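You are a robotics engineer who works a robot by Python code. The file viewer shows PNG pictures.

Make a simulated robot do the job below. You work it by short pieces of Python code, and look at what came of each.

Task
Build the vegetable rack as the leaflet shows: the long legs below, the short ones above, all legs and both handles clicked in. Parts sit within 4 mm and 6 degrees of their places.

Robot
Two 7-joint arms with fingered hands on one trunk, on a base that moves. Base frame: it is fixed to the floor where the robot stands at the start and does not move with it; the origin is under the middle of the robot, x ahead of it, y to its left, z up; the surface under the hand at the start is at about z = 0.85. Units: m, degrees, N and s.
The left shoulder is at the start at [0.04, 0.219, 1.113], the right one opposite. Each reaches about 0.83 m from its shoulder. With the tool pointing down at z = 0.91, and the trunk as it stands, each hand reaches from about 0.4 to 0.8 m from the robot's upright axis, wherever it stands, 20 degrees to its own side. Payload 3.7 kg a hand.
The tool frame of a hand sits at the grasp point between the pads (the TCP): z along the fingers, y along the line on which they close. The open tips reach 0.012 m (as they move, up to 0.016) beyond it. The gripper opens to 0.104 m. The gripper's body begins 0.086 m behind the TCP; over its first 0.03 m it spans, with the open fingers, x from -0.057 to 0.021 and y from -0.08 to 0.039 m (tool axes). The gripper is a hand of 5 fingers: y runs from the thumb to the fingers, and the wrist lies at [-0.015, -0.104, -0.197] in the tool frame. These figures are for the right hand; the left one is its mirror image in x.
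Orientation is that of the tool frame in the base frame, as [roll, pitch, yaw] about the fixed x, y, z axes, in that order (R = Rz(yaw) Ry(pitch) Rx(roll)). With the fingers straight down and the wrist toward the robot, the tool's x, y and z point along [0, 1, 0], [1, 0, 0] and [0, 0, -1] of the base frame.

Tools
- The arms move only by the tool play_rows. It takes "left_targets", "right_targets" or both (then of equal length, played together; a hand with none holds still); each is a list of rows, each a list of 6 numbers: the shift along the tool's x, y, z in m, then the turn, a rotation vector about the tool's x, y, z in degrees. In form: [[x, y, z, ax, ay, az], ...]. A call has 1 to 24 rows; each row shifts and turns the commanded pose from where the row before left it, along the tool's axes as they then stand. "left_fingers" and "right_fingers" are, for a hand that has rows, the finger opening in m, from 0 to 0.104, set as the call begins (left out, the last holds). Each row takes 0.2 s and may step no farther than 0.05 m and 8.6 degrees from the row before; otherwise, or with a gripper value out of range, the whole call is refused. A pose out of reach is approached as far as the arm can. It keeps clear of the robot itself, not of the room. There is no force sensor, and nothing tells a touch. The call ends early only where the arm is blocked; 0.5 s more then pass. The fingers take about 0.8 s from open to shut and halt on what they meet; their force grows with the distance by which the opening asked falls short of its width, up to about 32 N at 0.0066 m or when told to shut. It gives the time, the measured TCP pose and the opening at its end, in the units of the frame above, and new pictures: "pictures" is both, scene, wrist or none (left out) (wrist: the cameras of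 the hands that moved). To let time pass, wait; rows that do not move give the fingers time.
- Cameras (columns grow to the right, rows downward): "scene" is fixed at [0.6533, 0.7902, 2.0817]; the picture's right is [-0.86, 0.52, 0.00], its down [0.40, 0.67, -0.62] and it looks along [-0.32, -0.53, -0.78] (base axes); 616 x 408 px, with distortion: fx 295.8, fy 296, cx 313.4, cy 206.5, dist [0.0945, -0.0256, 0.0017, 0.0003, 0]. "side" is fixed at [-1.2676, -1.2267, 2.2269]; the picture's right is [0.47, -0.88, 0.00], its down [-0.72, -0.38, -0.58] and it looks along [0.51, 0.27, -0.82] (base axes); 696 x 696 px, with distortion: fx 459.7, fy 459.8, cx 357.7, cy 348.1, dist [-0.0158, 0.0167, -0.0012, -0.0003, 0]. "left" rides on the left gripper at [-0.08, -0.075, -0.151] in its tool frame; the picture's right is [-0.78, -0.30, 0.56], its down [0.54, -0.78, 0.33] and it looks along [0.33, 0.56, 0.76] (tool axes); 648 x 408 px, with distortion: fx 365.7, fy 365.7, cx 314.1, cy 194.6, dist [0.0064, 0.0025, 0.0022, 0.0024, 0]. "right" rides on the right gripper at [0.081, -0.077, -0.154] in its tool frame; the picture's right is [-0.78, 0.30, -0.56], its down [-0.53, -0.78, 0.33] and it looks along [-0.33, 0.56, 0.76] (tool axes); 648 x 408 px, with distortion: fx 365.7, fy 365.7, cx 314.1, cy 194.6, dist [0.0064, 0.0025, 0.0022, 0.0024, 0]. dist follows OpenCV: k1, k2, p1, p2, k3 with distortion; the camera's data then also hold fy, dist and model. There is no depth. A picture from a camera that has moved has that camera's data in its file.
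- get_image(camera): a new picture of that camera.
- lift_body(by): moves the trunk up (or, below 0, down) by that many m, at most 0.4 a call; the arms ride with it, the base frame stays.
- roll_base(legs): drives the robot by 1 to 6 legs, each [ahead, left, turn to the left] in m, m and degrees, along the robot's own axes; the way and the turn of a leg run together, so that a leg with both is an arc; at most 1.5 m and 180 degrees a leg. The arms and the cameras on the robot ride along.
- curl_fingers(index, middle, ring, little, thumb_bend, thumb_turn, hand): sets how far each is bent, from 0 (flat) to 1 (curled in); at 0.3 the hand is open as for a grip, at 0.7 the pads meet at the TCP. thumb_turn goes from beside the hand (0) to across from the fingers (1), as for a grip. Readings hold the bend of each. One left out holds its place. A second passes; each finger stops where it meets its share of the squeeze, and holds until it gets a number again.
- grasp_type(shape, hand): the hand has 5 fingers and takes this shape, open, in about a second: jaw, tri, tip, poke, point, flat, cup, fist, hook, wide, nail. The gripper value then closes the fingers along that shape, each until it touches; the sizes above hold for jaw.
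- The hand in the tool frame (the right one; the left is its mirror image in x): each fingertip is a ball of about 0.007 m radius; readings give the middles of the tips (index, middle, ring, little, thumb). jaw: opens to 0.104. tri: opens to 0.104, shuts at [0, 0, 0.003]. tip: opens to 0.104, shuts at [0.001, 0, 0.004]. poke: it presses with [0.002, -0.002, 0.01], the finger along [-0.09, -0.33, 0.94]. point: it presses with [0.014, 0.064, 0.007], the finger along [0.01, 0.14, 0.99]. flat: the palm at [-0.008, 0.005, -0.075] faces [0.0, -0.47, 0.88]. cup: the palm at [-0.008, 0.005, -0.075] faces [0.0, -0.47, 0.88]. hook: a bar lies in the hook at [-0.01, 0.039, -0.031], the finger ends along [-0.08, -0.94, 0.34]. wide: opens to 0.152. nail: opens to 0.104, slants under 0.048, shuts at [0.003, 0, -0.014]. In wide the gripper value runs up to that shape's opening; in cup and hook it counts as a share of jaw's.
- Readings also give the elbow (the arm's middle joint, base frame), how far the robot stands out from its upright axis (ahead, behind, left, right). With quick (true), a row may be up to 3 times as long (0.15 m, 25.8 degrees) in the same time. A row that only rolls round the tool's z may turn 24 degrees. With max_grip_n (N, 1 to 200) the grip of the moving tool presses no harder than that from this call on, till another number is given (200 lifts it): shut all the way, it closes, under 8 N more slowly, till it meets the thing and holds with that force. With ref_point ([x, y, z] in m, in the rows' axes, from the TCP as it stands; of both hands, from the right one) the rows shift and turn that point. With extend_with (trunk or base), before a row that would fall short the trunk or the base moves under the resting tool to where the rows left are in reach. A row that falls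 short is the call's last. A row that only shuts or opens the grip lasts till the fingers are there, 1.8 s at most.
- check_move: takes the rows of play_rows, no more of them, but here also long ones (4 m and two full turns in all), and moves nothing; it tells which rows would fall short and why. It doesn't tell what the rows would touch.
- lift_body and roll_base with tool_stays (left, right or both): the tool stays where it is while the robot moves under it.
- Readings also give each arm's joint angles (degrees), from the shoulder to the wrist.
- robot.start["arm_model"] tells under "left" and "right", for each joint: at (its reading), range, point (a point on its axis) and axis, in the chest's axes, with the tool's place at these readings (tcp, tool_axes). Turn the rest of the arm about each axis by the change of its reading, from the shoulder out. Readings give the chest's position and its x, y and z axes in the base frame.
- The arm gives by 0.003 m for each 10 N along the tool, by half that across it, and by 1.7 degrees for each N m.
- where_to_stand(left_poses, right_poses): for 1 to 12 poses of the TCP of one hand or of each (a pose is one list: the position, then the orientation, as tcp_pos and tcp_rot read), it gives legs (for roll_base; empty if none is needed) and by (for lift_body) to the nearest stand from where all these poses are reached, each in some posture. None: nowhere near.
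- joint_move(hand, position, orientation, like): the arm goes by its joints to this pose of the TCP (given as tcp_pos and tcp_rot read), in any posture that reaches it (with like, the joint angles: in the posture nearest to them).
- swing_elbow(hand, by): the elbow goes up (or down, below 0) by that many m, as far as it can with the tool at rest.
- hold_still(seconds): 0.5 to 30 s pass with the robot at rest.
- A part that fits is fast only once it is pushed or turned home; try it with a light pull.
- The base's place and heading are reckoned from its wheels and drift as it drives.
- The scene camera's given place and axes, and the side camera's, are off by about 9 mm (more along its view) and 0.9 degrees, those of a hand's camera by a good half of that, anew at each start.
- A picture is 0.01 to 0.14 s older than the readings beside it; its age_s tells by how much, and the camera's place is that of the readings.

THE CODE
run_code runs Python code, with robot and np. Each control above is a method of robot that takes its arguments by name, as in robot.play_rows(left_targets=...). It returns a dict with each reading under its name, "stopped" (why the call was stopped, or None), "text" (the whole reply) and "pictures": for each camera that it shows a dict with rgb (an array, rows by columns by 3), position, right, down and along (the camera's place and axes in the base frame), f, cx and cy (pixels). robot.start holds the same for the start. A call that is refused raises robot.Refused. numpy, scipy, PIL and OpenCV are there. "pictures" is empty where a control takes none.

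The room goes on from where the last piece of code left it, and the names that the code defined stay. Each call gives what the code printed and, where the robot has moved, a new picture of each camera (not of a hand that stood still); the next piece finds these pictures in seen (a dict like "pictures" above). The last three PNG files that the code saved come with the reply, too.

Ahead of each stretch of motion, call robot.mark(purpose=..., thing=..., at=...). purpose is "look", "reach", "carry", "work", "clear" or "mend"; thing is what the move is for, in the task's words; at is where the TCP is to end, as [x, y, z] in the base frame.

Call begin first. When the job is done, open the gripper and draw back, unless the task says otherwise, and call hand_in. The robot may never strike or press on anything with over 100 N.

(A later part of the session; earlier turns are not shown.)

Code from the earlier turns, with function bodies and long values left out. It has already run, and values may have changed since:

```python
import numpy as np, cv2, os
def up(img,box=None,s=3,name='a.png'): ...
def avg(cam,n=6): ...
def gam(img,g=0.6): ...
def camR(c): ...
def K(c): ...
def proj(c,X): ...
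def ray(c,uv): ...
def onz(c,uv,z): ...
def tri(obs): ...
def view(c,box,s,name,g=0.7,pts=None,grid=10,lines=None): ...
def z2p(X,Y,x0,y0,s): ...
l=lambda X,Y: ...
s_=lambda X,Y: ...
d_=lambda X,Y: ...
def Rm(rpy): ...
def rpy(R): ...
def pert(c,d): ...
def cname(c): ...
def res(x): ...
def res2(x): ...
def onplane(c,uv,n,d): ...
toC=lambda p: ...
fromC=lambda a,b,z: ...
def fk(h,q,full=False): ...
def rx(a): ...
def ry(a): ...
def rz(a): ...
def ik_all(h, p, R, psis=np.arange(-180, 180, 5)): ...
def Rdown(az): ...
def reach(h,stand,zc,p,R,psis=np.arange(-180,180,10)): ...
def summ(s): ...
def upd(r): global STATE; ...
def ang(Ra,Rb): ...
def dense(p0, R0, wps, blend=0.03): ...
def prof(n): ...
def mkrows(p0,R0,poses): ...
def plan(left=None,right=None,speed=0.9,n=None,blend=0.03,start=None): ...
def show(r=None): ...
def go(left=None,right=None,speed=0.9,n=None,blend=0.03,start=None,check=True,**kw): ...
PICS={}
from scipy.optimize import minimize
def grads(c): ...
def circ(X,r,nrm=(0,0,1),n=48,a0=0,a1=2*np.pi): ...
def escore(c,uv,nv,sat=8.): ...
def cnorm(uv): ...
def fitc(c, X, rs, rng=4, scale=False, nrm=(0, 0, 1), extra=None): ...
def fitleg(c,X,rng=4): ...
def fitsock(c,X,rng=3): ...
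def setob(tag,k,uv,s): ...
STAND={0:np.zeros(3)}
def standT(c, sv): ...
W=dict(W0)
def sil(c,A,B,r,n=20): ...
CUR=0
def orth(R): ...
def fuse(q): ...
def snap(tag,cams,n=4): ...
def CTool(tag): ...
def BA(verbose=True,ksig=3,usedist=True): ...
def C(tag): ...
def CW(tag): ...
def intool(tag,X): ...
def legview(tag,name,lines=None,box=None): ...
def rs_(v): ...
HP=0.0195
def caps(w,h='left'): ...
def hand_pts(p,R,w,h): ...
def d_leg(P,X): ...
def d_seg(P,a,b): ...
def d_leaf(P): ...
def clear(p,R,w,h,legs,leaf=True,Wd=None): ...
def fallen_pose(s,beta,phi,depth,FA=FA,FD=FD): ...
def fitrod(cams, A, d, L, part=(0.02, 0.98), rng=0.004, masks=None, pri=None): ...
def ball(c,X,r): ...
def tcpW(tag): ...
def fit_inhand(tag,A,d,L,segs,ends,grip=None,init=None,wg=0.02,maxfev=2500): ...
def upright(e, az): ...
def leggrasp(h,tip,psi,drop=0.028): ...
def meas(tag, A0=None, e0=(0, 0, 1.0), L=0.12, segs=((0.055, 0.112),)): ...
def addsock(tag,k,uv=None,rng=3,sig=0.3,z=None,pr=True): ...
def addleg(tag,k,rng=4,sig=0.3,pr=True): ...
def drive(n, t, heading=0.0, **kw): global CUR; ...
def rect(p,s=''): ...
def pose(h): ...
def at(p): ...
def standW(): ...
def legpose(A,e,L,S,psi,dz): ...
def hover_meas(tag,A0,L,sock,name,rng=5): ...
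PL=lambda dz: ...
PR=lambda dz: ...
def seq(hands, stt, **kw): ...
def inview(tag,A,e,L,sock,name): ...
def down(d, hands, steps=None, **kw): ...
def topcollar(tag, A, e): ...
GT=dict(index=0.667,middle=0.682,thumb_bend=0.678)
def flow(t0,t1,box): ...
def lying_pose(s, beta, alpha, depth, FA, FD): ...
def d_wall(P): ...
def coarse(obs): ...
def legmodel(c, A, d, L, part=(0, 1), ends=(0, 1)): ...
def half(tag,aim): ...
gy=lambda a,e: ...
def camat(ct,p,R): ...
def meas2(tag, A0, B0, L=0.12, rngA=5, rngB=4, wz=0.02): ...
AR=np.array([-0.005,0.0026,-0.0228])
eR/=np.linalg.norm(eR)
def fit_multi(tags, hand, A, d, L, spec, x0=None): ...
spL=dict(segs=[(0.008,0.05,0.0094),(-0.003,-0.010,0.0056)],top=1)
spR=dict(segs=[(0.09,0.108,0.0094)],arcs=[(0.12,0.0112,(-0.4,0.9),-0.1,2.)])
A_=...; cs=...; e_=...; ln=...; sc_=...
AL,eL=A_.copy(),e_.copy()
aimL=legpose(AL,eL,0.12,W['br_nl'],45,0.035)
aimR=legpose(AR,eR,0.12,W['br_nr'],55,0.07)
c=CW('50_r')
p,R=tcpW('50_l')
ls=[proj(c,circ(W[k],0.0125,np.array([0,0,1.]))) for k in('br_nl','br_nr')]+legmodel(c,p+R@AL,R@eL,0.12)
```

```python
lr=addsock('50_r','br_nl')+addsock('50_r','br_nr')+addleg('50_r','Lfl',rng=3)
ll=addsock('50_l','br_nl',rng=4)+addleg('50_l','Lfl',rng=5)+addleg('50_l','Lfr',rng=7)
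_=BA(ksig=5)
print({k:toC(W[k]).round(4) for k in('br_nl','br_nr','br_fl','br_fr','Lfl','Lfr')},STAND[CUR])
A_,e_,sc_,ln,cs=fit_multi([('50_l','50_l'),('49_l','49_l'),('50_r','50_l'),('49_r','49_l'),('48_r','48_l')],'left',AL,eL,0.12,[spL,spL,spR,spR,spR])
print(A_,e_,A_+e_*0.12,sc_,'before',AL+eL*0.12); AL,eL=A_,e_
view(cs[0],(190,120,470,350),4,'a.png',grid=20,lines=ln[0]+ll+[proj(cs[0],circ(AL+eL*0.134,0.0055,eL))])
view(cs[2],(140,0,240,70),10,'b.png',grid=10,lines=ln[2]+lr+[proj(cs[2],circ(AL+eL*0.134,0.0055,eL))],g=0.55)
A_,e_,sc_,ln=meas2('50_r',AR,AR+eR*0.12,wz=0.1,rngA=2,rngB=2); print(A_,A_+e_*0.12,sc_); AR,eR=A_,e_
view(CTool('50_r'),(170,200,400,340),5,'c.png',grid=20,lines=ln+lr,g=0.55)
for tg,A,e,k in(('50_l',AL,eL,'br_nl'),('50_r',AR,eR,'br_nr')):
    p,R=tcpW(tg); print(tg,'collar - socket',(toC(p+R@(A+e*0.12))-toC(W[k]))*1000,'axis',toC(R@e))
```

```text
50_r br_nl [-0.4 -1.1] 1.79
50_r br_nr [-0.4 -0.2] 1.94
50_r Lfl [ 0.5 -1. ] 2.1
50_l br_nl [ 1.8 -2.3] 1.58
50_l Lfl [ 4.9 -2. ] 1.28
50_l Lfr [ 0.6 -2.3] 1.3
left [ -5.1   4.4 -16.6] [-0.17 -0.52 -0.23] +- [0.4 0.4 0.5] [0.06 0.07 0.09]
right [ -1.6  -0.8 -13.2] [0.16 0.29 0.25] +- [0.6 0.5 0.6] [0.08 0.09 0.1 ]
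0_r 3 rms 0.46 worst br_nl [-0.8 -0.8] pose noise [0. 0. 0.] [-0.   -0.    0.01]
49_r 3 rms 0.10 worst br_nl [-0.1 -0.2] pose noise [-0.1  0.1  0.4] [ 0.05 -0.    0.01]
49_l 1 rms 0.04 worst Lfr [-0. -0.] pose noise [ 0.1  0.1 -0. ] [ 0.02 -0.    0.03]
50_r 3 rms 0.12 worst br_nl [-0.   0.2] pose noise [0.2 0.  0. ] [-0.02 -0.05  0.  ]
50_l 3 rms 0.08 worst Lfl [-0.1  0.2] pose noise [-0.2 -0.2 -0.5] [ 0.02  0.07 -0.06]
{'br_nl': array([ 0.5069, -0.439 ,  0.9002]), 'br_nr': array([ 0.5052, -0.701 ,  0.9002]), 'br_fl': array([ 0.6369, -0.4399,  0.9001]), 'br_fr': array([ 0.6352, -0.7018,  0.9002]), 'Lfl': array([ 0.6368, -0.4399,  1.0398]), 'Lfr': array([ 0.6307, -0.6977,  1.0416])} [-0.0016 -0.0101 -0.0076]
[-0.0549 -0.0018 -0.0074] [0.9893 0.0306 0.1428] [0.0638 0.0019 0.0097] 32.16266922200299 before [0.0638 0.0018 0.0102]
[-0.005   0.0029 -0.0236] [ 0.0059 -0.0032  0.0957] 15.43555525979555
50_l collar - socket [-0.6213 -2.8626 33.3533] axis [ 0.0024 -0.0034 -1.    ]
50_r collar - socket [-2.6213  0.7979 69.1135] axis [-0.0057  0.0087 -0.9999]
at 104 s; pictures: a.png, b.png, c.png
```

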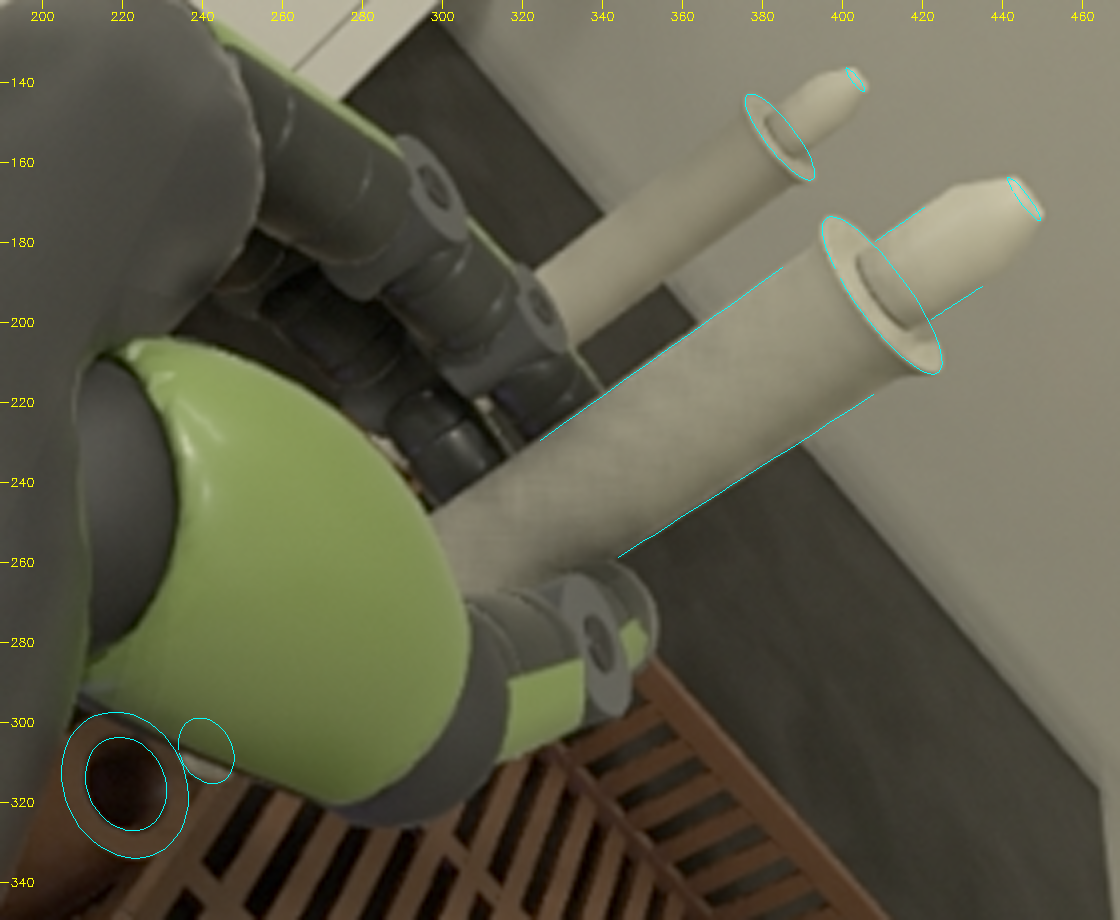

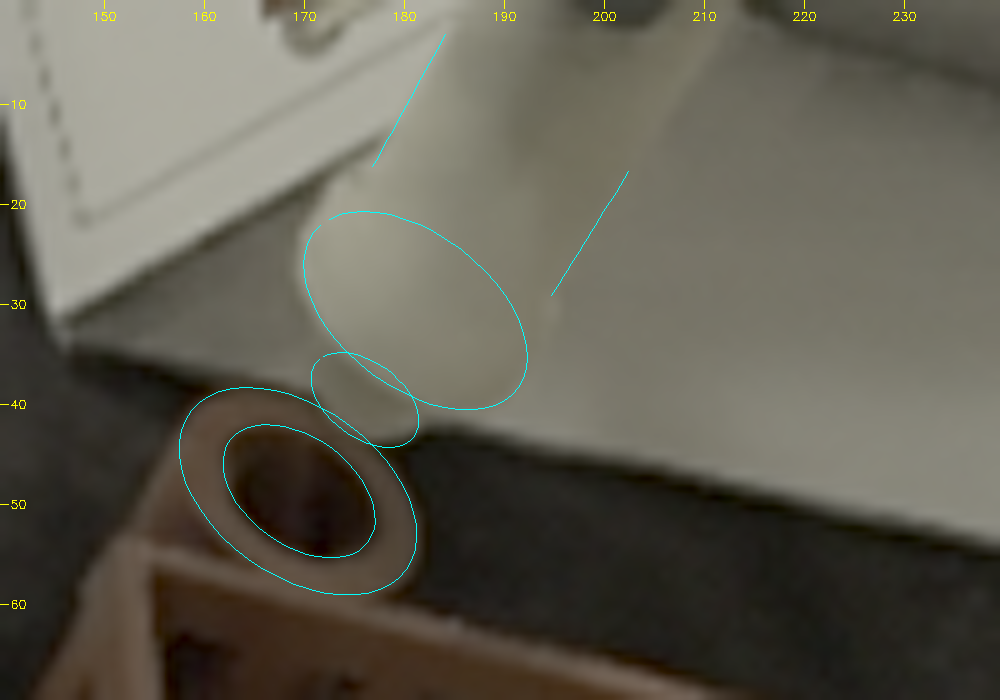

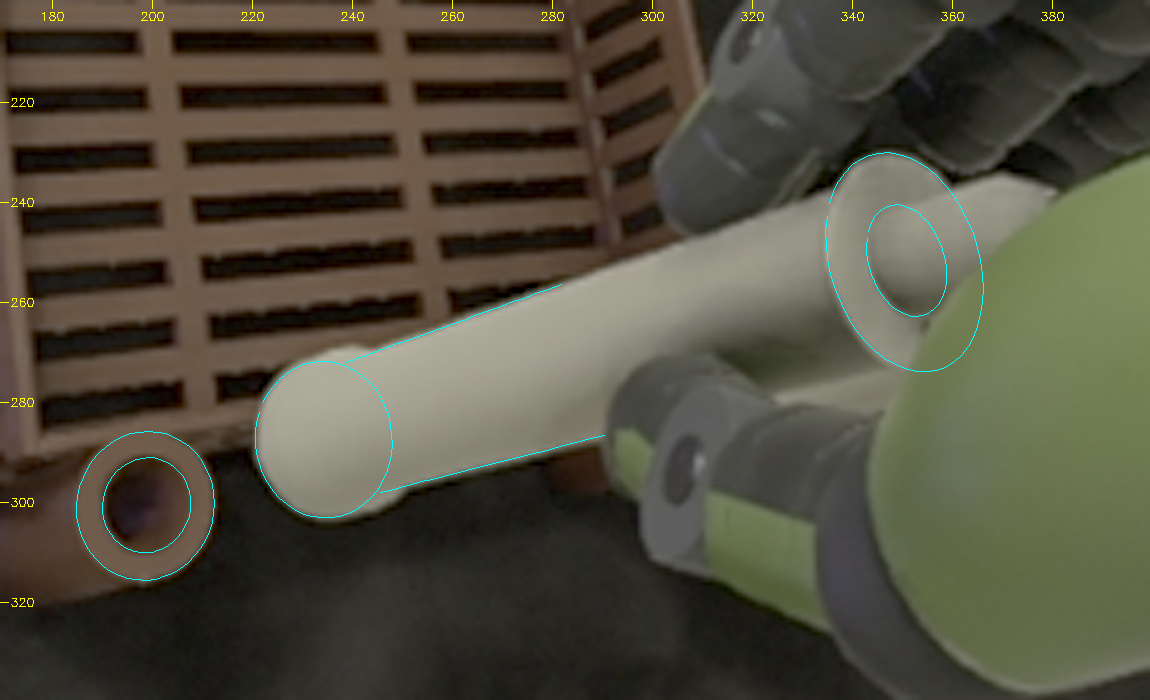

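```python
stt={'left':half('50_l',aimL),'right':half('50_r',aimR)}
PL_=[legpose(AL,eL,0.12,W['br_nl'],45,dz) for dz in(0.029,0.022,0.017,0.013,0.009)]
PR_=[legpose(AR,eR,0.12,W['br_nr'],55,dz) for dz in(0.062,0.048,0.035,0.026,0.020)]
robot.mark(purpose='carry',thing='long legs into the near sockets',at=at(PL_[-1][0]))
r=seq({'left':PL_,'right':PR_},stt)
snap('51',['left','right'],3)
lr=addsock('51_r','br_nl'); ll=addleg('51_l','Lfl',rng=3)+addleg('51_l','Lfr',rng=3)
A_,e_,sc_,ln,cs=fit_multi([('51_l','51_l'),('51_r','51_l')],'left',AL,eL,0.12,[spL,spR]); print(A_,e_,A_+e_*0.12,sc_)
p,R=tcpW('51_l'); print('L collar - socket',(toC(p+R@(A_+e_*0.12))-toC(W['br_nl']))*1000,'axis',toC(R@e_))
view(cs[0],(190,120,470,350),4,'a.png',grid=20,lines=ln[0]+[proj(CW('51_l'),circ(W['br_nl'],0.0125,np.array([0,0,1.])))])
view(cs[1],(140,0,240,70),10,'b.png',grid=10,lines=ln[1]+lr,g=0.55)
A_,e_,sc_,ln=meas2('51_r',AR,AR+eR*0.12,wz=0.1,rngA=2,rngB=2); print(A_,A_+e_*0.12,sc_)
p,R=tcpW('51_r'); print('R collar - socket',(toC(p+R@(A_+e_*0.12))-toC(W['br_nr']))*1000,'axis',toC(R@e_))
view(CTool('51_r'),(170,200,400,340),5,'c.png',grid=20,lines=ln+[proj(CW('51_r'),circ(W['br_nr'],r_,np.array([0,0,1.]))) for r_ in(0.008,0.0125)],g=0.55)
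```

```text
left short of the aim, mm [ 1.4 -0.7 -1.2] deg 0.30 [[-0.006, 0.0145, 0.0038], [0.0128, 0.0157, 0.0042]] [0.0, -0.0151, 0.0013]
right short of the aim, mm [ 2.6 -2.1  0.9] deg 0.17 [[0.0061, 0.0136, 0.0031], [-0.0104, 0.0135, 0.0054]] [0.001, -0.0131, 0.0026]
51_r br_nl [1.1 1.4] 1.19
51_l Lfl [-0.7 -0.4] 1.22
51_l Lfr [-1.9  0. ] 1.31
[-0.055  -0.0019 -0.0077] [0.9873 0.038  0.1543] [0.0634 0.0026 0.0108] 14.301336881682843
L collar - socket [2.7471 0.1261 8.9977] axis [ 0.0177  0.0003 -0.9998]
[-0.0046  0.0024 -0.0244] [ 0.0062 -0.0033  0.095 ] 15.372411064090546
R collar - socket [ 1.0829 -0.3703 20.681 ] axis [ 0.0004  0.0044 -1.    ]
at 106 s; pictures: scene, right, left, side, a.png, b.png, c.png
```

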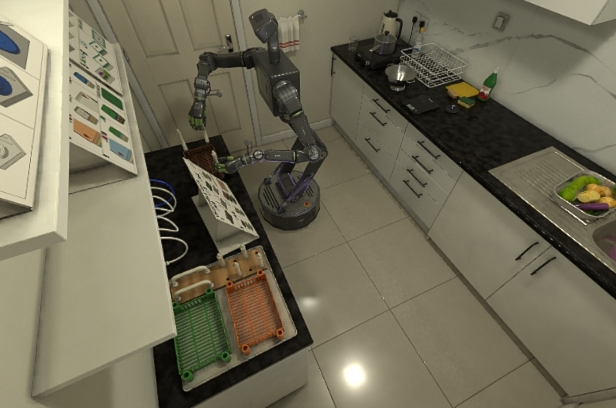

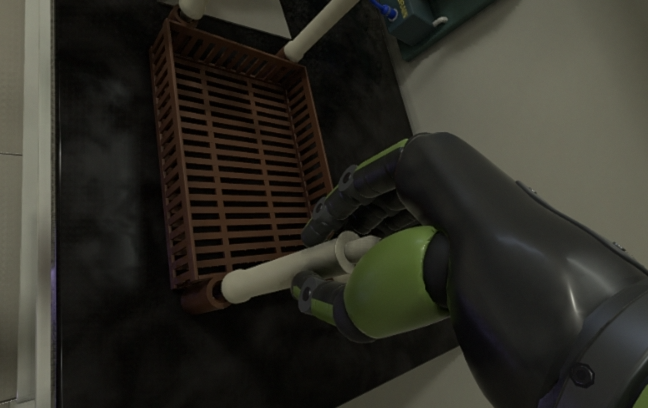

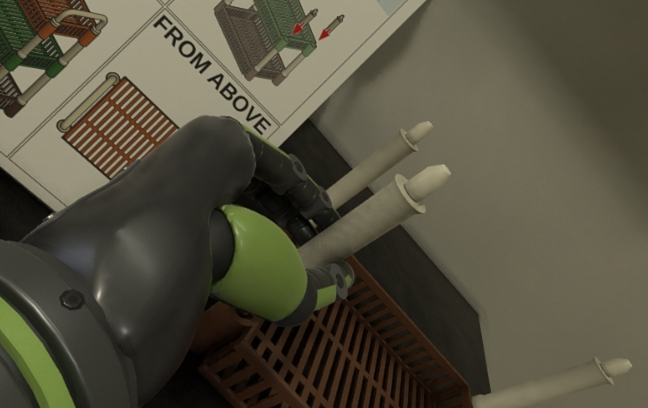

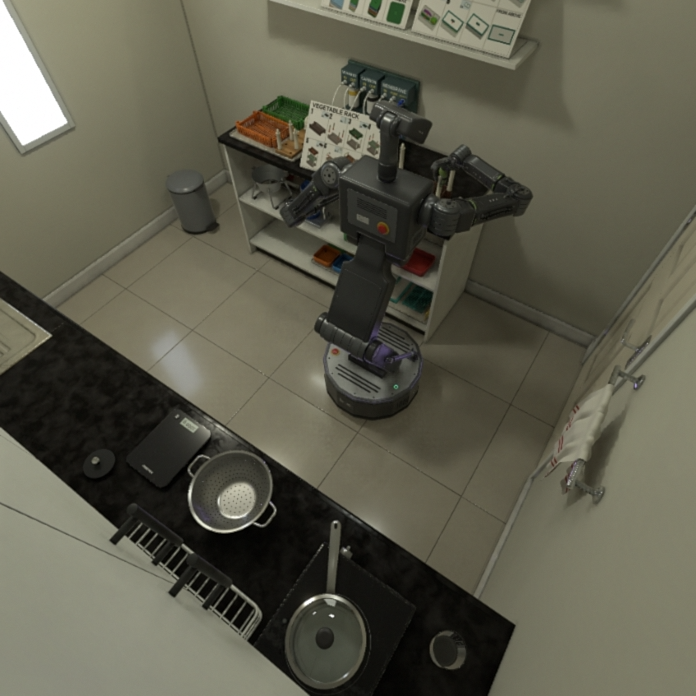

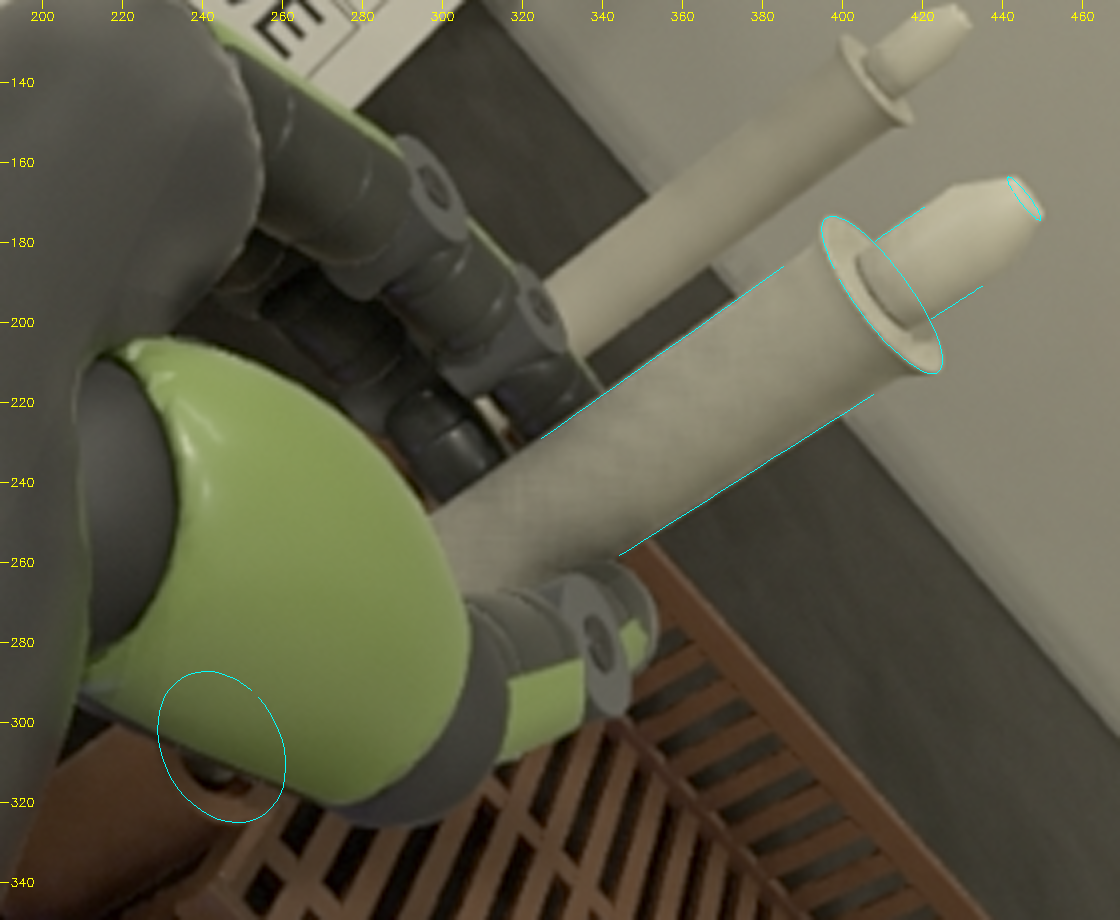

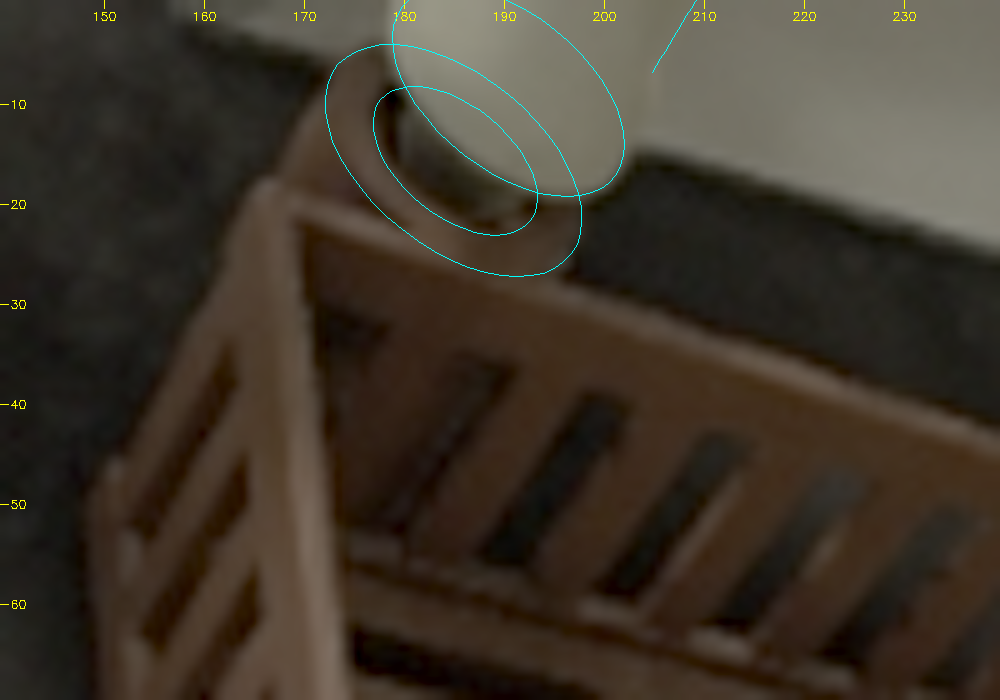

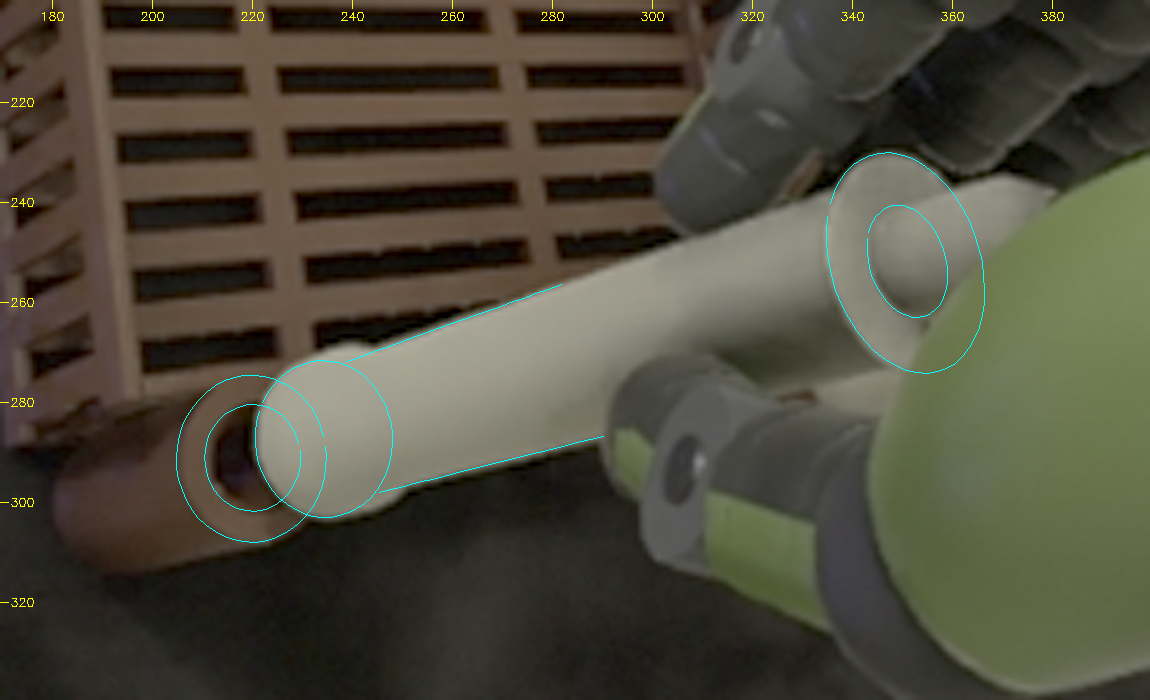

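```python
robot.mark(purpose='work',thing='long legs: push until they click',at=at(legpose(AL,eL,0.12,W['br_nl'],45,0)[0]))
r=down({'left':[0.001,0.002,0.002,0.002,0.001],'right':[0.005,0.005,0.004,0.003,0.002]},['left','right'])
snap('52',['left','right'],3)
A_,e_,sc_,ln=fit_inhand('52_l',AL,eL,0.12,[(0.008,0.05)],[0]); print(A_,e_,sc_)
p,R=tcpW('52_l'); print('L collar - socket',(toC(p+R@(A_+e_*0.12))-toC(W['br_nl']))*1000,'top',(toC(p+R@A_)-toC(W['br_nl']))*1000)
view(CTool('52_l'),(190,100,470,350),4,'a.png',grid=20,lines=ln)
A_,e_,sc_,ln=meas2('52_r',AR,AR+eR*0.12,wz=0.1,rngA=2,rngB=3); print(A_,A_+e_*0.12,sc_)
p,R=tcpW('52_r'); print('R collar - socket',(toC(p+R@(A_+e_*0.12))-toC(W['br_nr']))*1000,'axis',toC(R@e_))
view(CTool('52_r'),(170,200,400,340),5,'c.png',grid=20,lines=ln,g=0.55)
```

```text
left moved mm [-1.6 -1.  -5.2] z 0.9674 [[-0.006, 0.0145, 0.0038], [0.0128, 0.0157, 0.0042]] [0.0, -0.0151, 0.0013] 0.0146
right moved mm [ -2.2   1.4 -18.6] z 0.9984 [[0.0061, 0.0136, 0.0031], [-0.0104, 0.0135, 0.0054]] [0.001, -0.0131, 0.0026] 0.0133
[-0.0552 -0.0025 -0.0091] [0.9875 0.0359 0.1533] 7.987509786472278
L collar - socket [ 0.499  -0.1176  3.2768] top [ -1.4279  -0.0042 123.2613]
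[-0.0046  0.0024 -0.0244] [ 0.0062 -0.0031  0.095 ] 14.974949361447374
R collar - socket [-0.9512  0.1682  2.6777] axis [ 0.0017  0.006  -1.    ]
at 107 s; pictures: scene, right, left, side, a.png, c.png
```

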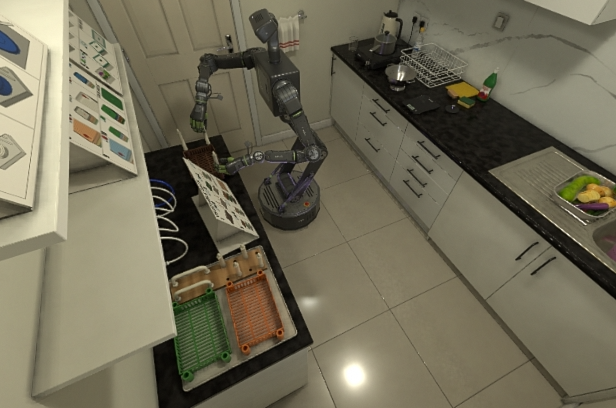

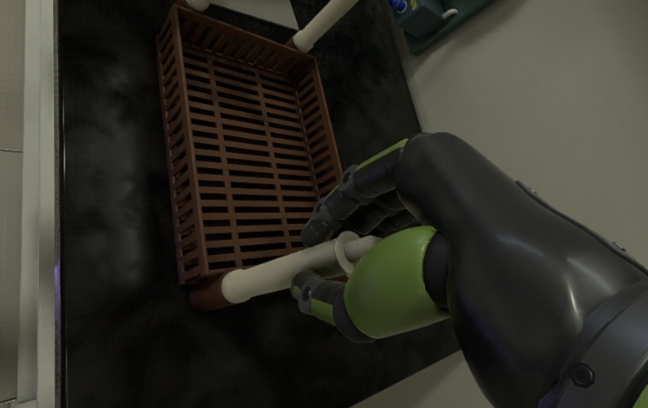

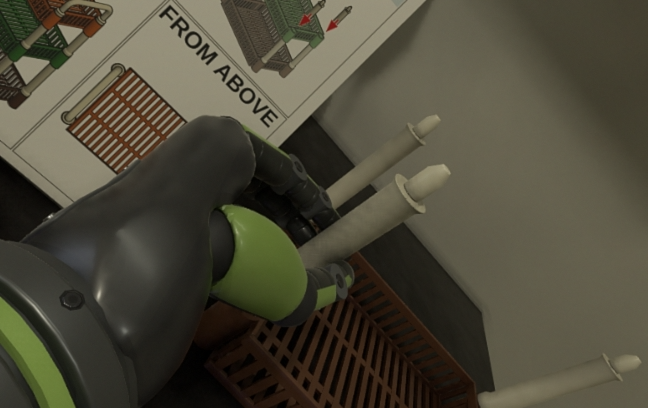

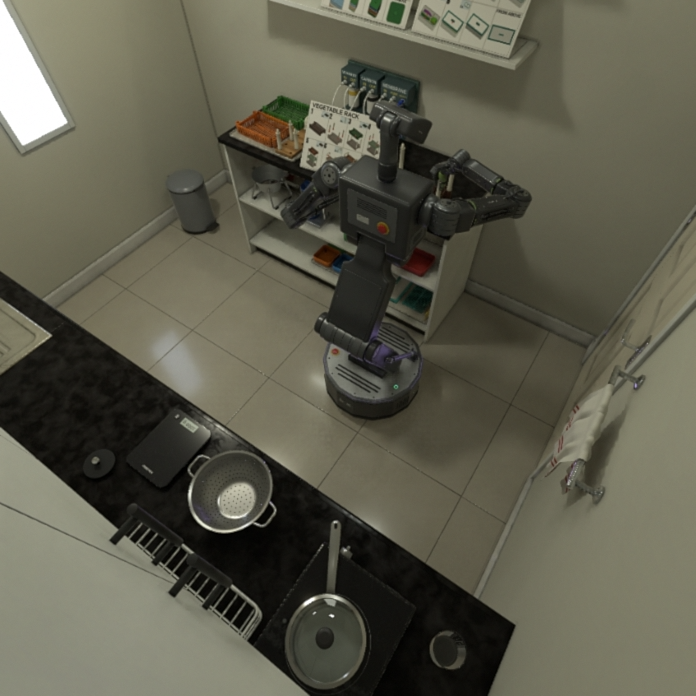

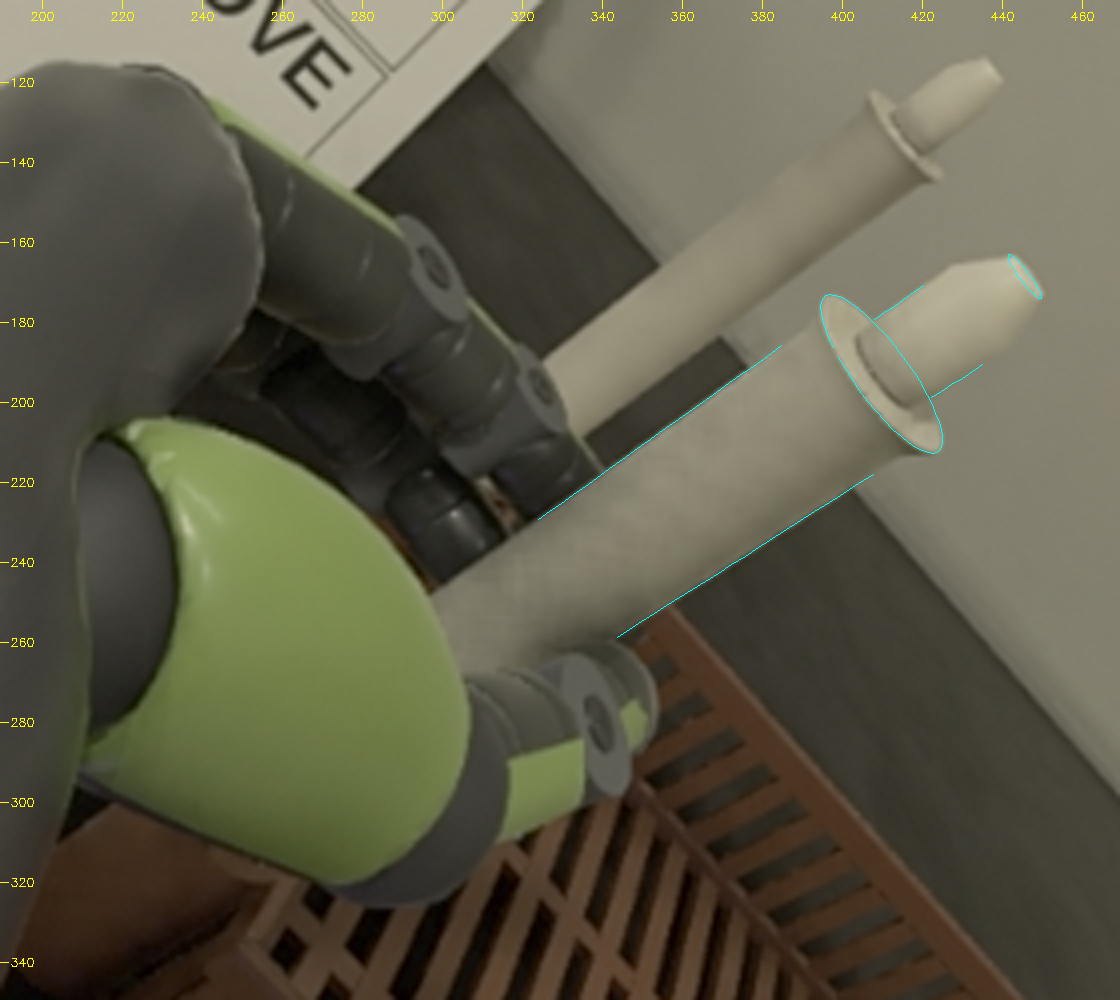

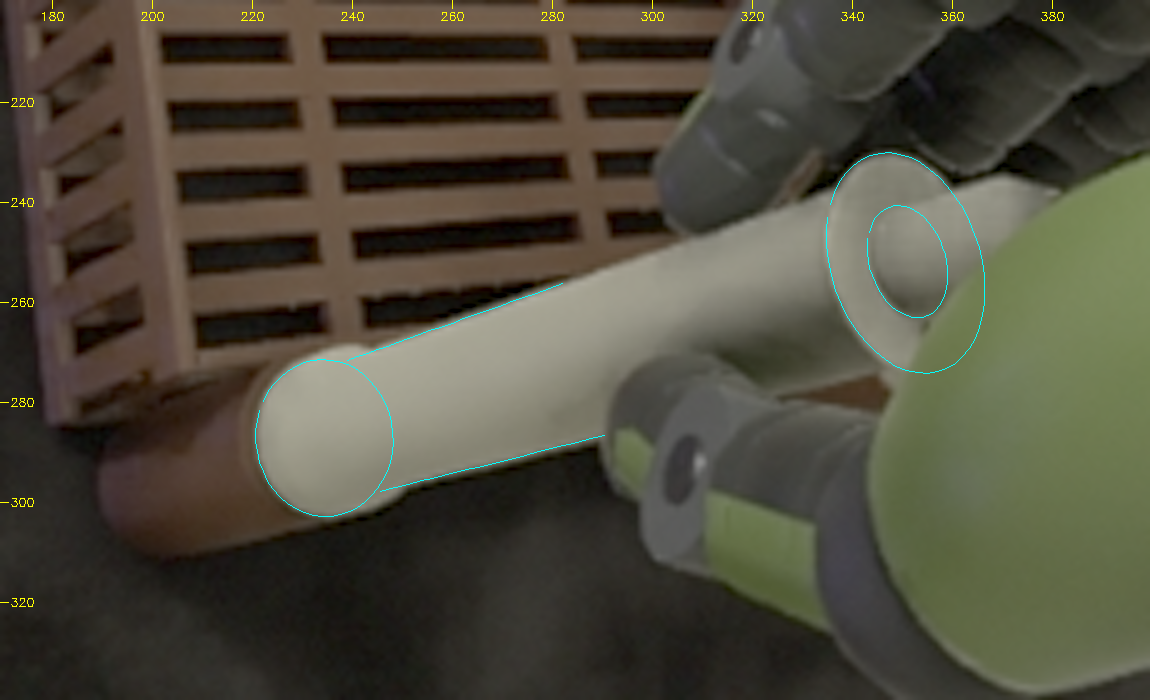

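```python
r=upd(robot.curl_fingers(hand='left',index=0.668,middle=0.660,thumb_bend=0.684)); print(r['left_fingertips'],r['left_bend'])
r=upd(robot.curl_fingers(hand='right',**GT)); print(r['right_fingertips'],r['right_bend'])
snap('53',['left','right'],2)
r=down({'left':[0.002,0.002,0.002,0.0015,0.001,0],'right':[0.003,0.003,0.0025,0.002,0.0015,0]},['left','right'],max_grip_n=200)
snap('54',['left','right'],3)
for tg in('53','54'):
    A_,e_,sc_,ln=fit_inhand(tg+'_l',AL,eL,0.12,[(0.008,0.05)],[0]); print(A_,e_,sc_)
    p,R=tcpW(tg+'_l'); print('L collar - socket',(toC(p+R@(A_+e_*0.12))-toC(W['br_nl']))*1000,'top',(toC(p+R@A_)-toC(W['br_nl']))*1000,'tcp z',p[2])
    view(CTool(tg+'_l'),(190,100,470,350),4,'a.png',grid=20,lines=ln)
    A_,e_,sc_,ln=meas2(tg+'_r',AR,AR+eR*0.12,wz=0.03,rngA=3,rngB=3); print(A_,A_+e_*0.12,sc_)
    p,R=tcpW(tg+'_r'); print('R collar - socket',(toC(p+R@(A_+e_*0.12))-toC(W['br_nr']))*1000,'axis',toC(R@e_),'tcp z',p[2])
    view(CTool(tg+'_r'),(170,200,400,340),5,'c.png',grid=20,lines=ln,g=0.55)
```

```text
[[-0.006, 0.0091, 0.0035], [0.0099, 0.0095, 0.0039], [0.025, -0.0072, -0.0554], [0.0375, -0.0079, -0.0608], [0.0012, -0.0198, 0.006]] [0.69, 0.67, 0.95, 0.96, 0.7, 1.0]
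[[0.0068, 0.0143, 0.0041], [-0.0104, 0.0135, 0.0054], [-0.0268, 0.0295, 0.0011], [-0.0428, 0.0301, -0.0122], [-0.0002, -0.0151, 0.003]] [0.64, 0.65, 0.54, 0.53, 0.67, 1.0]
left moved mm [ 1.3  3.1 -5.2] z 0.9624 [[-0.0073, 0.0102, 0.0031], [0.0096, 0.0103, 0.0047]] [-0.0016, -0.0181, 0.0061] 0.0142
right moved mm [  0.4   0.1 -10.1] z 0.9886 [[0.0058, 0.0123, 0.0041], [-0.0124, 0.0111, 0.0059]] [-0.0006, -0.016, 0.0049] 0.0149
[-0.0556 -0.0094 -0.0057] [0.9847 0.0741 0.1578] 7.983690404131622
L collar - socket [ 1.7044 -4.7265  3.6857] top [ -3.8715  -7.4666 123.5248] tcp z 0.9677086383994838
[-0.0032 -0.0007 -0.0249] [ 0.0061 -0.006   0.0946] 15.092908415609454
R collar - socket [-2.9103 -2.707   3.2621] axis [ 0.0136 -0.0027 -0.9999] tcp z 0.9984511226580908
[-0.0579 -0.0032 -0.0056] [ 0.9983 -0.0081  0.0579] 3.197153685856435
L collar - socket [-8.3697  2.6682  0.9233] top [  0.6958  -1.5967 120.5043] tcp z 0.9625757105227779
[-0.0064  0.0005 -0.0254] [ 0.0028 -0.004   0.0942] 10.866319450876963
R collar - socket [ 2.7924 -2.1435 -6.5119] axis [ 0.0201  0.0055 -0.9998] tcp z 0.9878270991368722
at 111 s; pictures: scene, right, left, side, a.png, c.png
```

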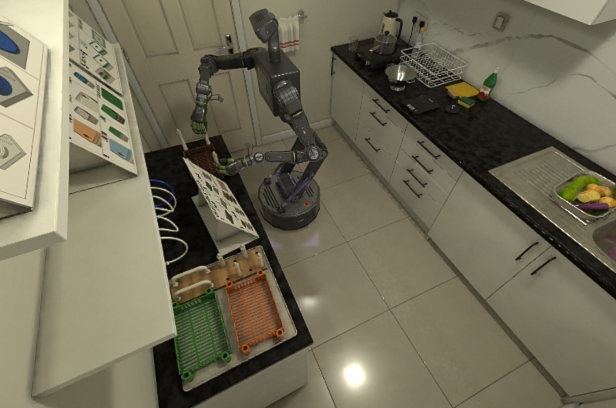

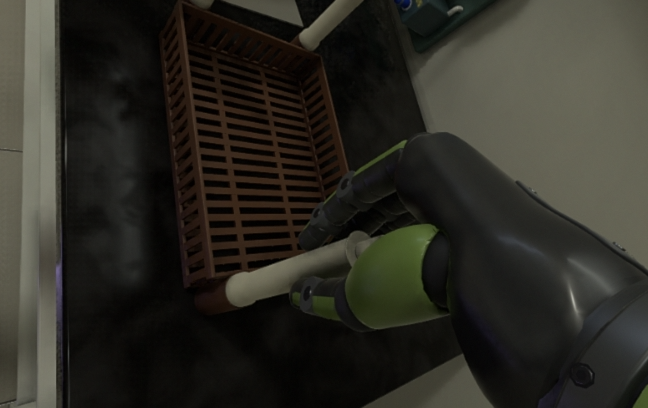

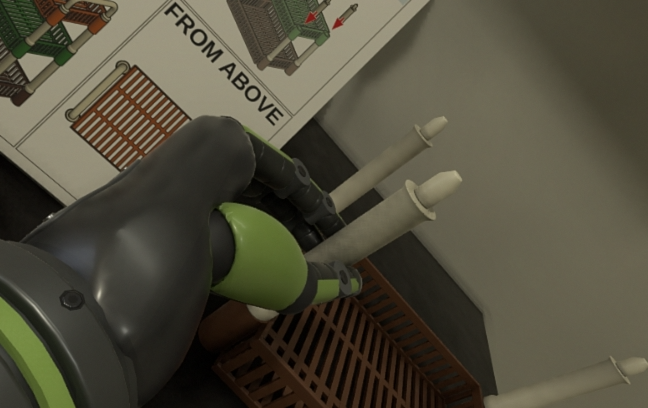

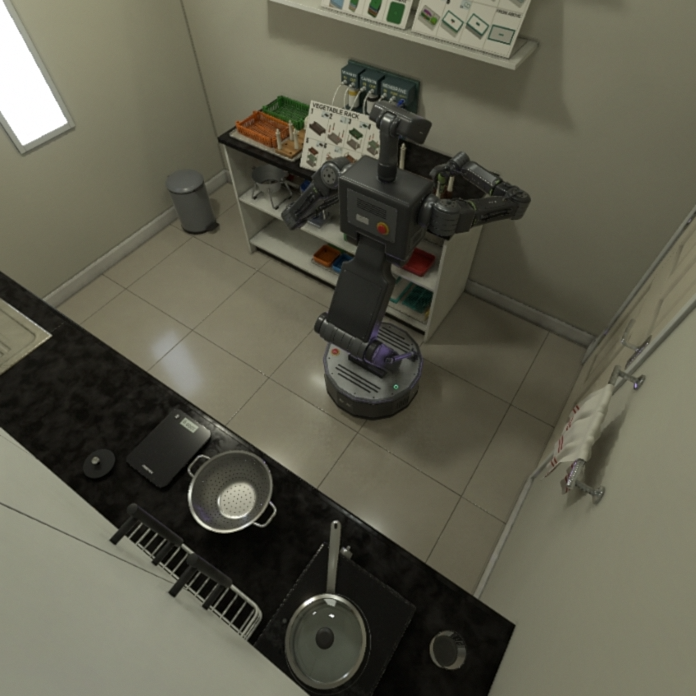

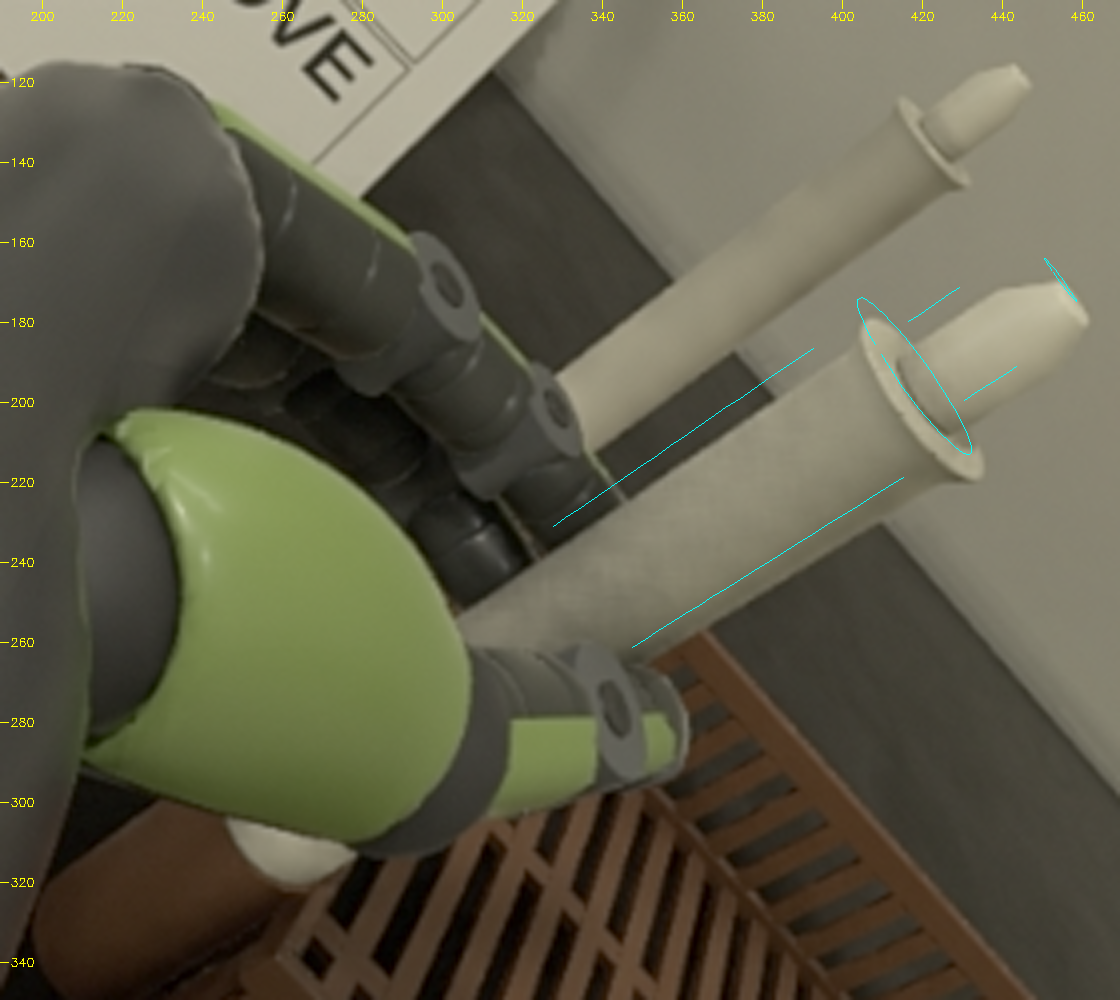

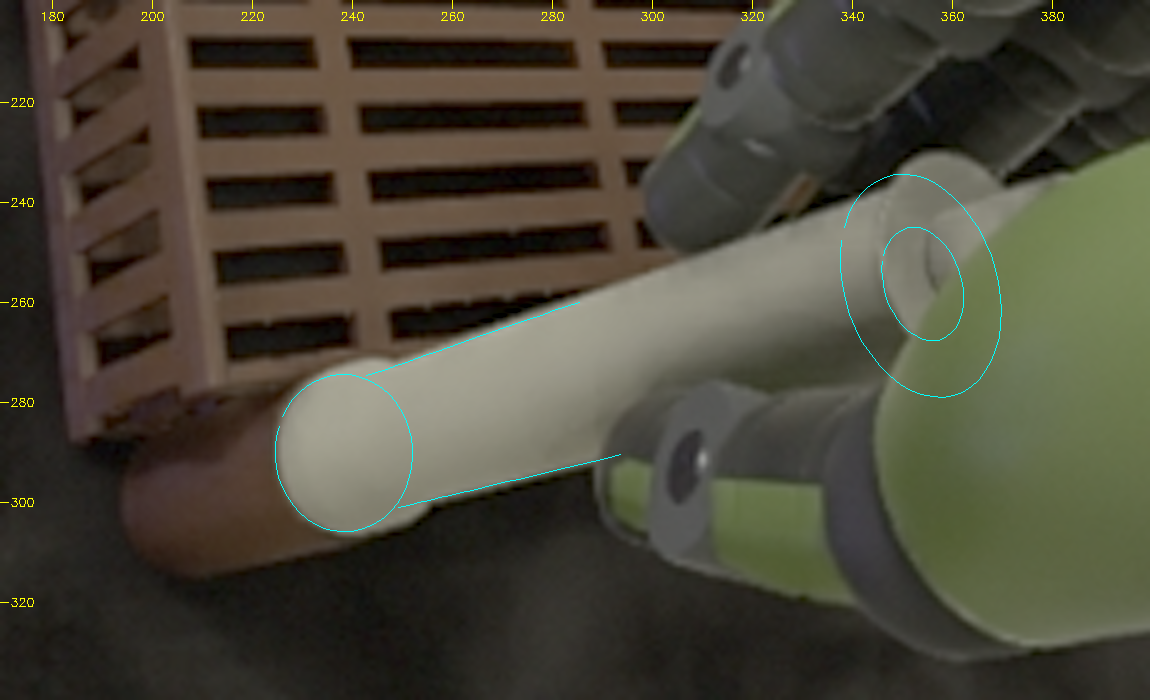

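```python
A_,e_,sc_,ln=meas2('54_r',[-0.006,0.001,-0.032],[0.006,-0.005,0.0875],wz=0.03,rngA=3,rngB=3); print(A_,A_+e_*0.12,sc_)
p,R=tcpW('54_r'); print('R collar - socket',(toC(p+R@(A_+e_*0.12))-toC(W['br_nr']))*1000,'axis',toC(R@e_),'tcp z',p[2])
view(CTool('54_r'),(180,220,390,325),6,'c.png',grid=20,lines=ln,g=0.55)
AR2,eR2=A_,e_
A_,e_,sc_,ln=fit_inhand('54_l',AL+[-0.001,-0.005,0.002],eL,0.12,[(0.008,0.05)],[0],init=[(0,(419.5,199.5)),(-HP,(458,175)),(0.12,(264,303))]); print(A_,e_,sc_)
p,R=tcpW('54_l'); print('L collar - socket',(toC(p+R@(A_+e_*0.12))-toC(W['br_nl']))*1000,'top',(toC(p+R@A_)-toC(W['br_nl']))*1000,'tcp z',p[2])
c=CW('54_l'); l2=[]
for k in('Lfl','Lfr'):
    f=fitleg(c,W[k],6); print(k,f['d'],f['score']); l2+=f['lines']
view(CTool('54_l'),(190,100,470,350),4,'a.png',grid=20,lines=ln+l2+legmodel(CTool('54_l'),A_,e_,0.12,ends=(1,))[2:])
view(PICS['54_l'],(200,280,320,350),10,'b.png',grid=10,g=0.5)
show()
```

```text
[-0.0049  0.     -0.0333] [ 0.005  -0.0063  0.0862] 13.402803509171607
R collar - socket [-1.19   -2.6331  1.1115] axis [ 0.0059 -0.0029 -1.    ] tcp z 0.9878270991368722
[-0.0577 -0.0089 -0.0106] [0.974  0.0753 0.2135] 7.0753651404661175
L collar - socket [ 4.5716 -4.1679  1.7116] top [ -6.8171  -2.1979 121.1537] tcp z 0.9625757105227779
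Lfl [2.5035 2.5275] 1.1396327084548905
Lfr [0.6511 2.9213] 1.2115265631469554
t=110.7 stopped: None base [-0.0518, -0.6816, -7.1] chest [-0.0547, -0.6789, 1.2258]
  left [0.4557, -0.477, 0.9624] [-171.8, 82.1, 137.3] w 0.0142 q [-17.0, 36.5, -3.3, 117.1, -15.1, -15.6, 135.0] el [-0.0212, -0.2732, 0.9744]
  right [0.4232, -0.7392, 0.9886] [176.9, 5.2, 138.7] w 0.0149 q [78.4, 31.7, -84.2, 106.2, -118.1, 55.9, -158.7] el [0.2116, -1.0893, 1.1717]
at 111 s; pictures: c.png, a.png, b.png
```

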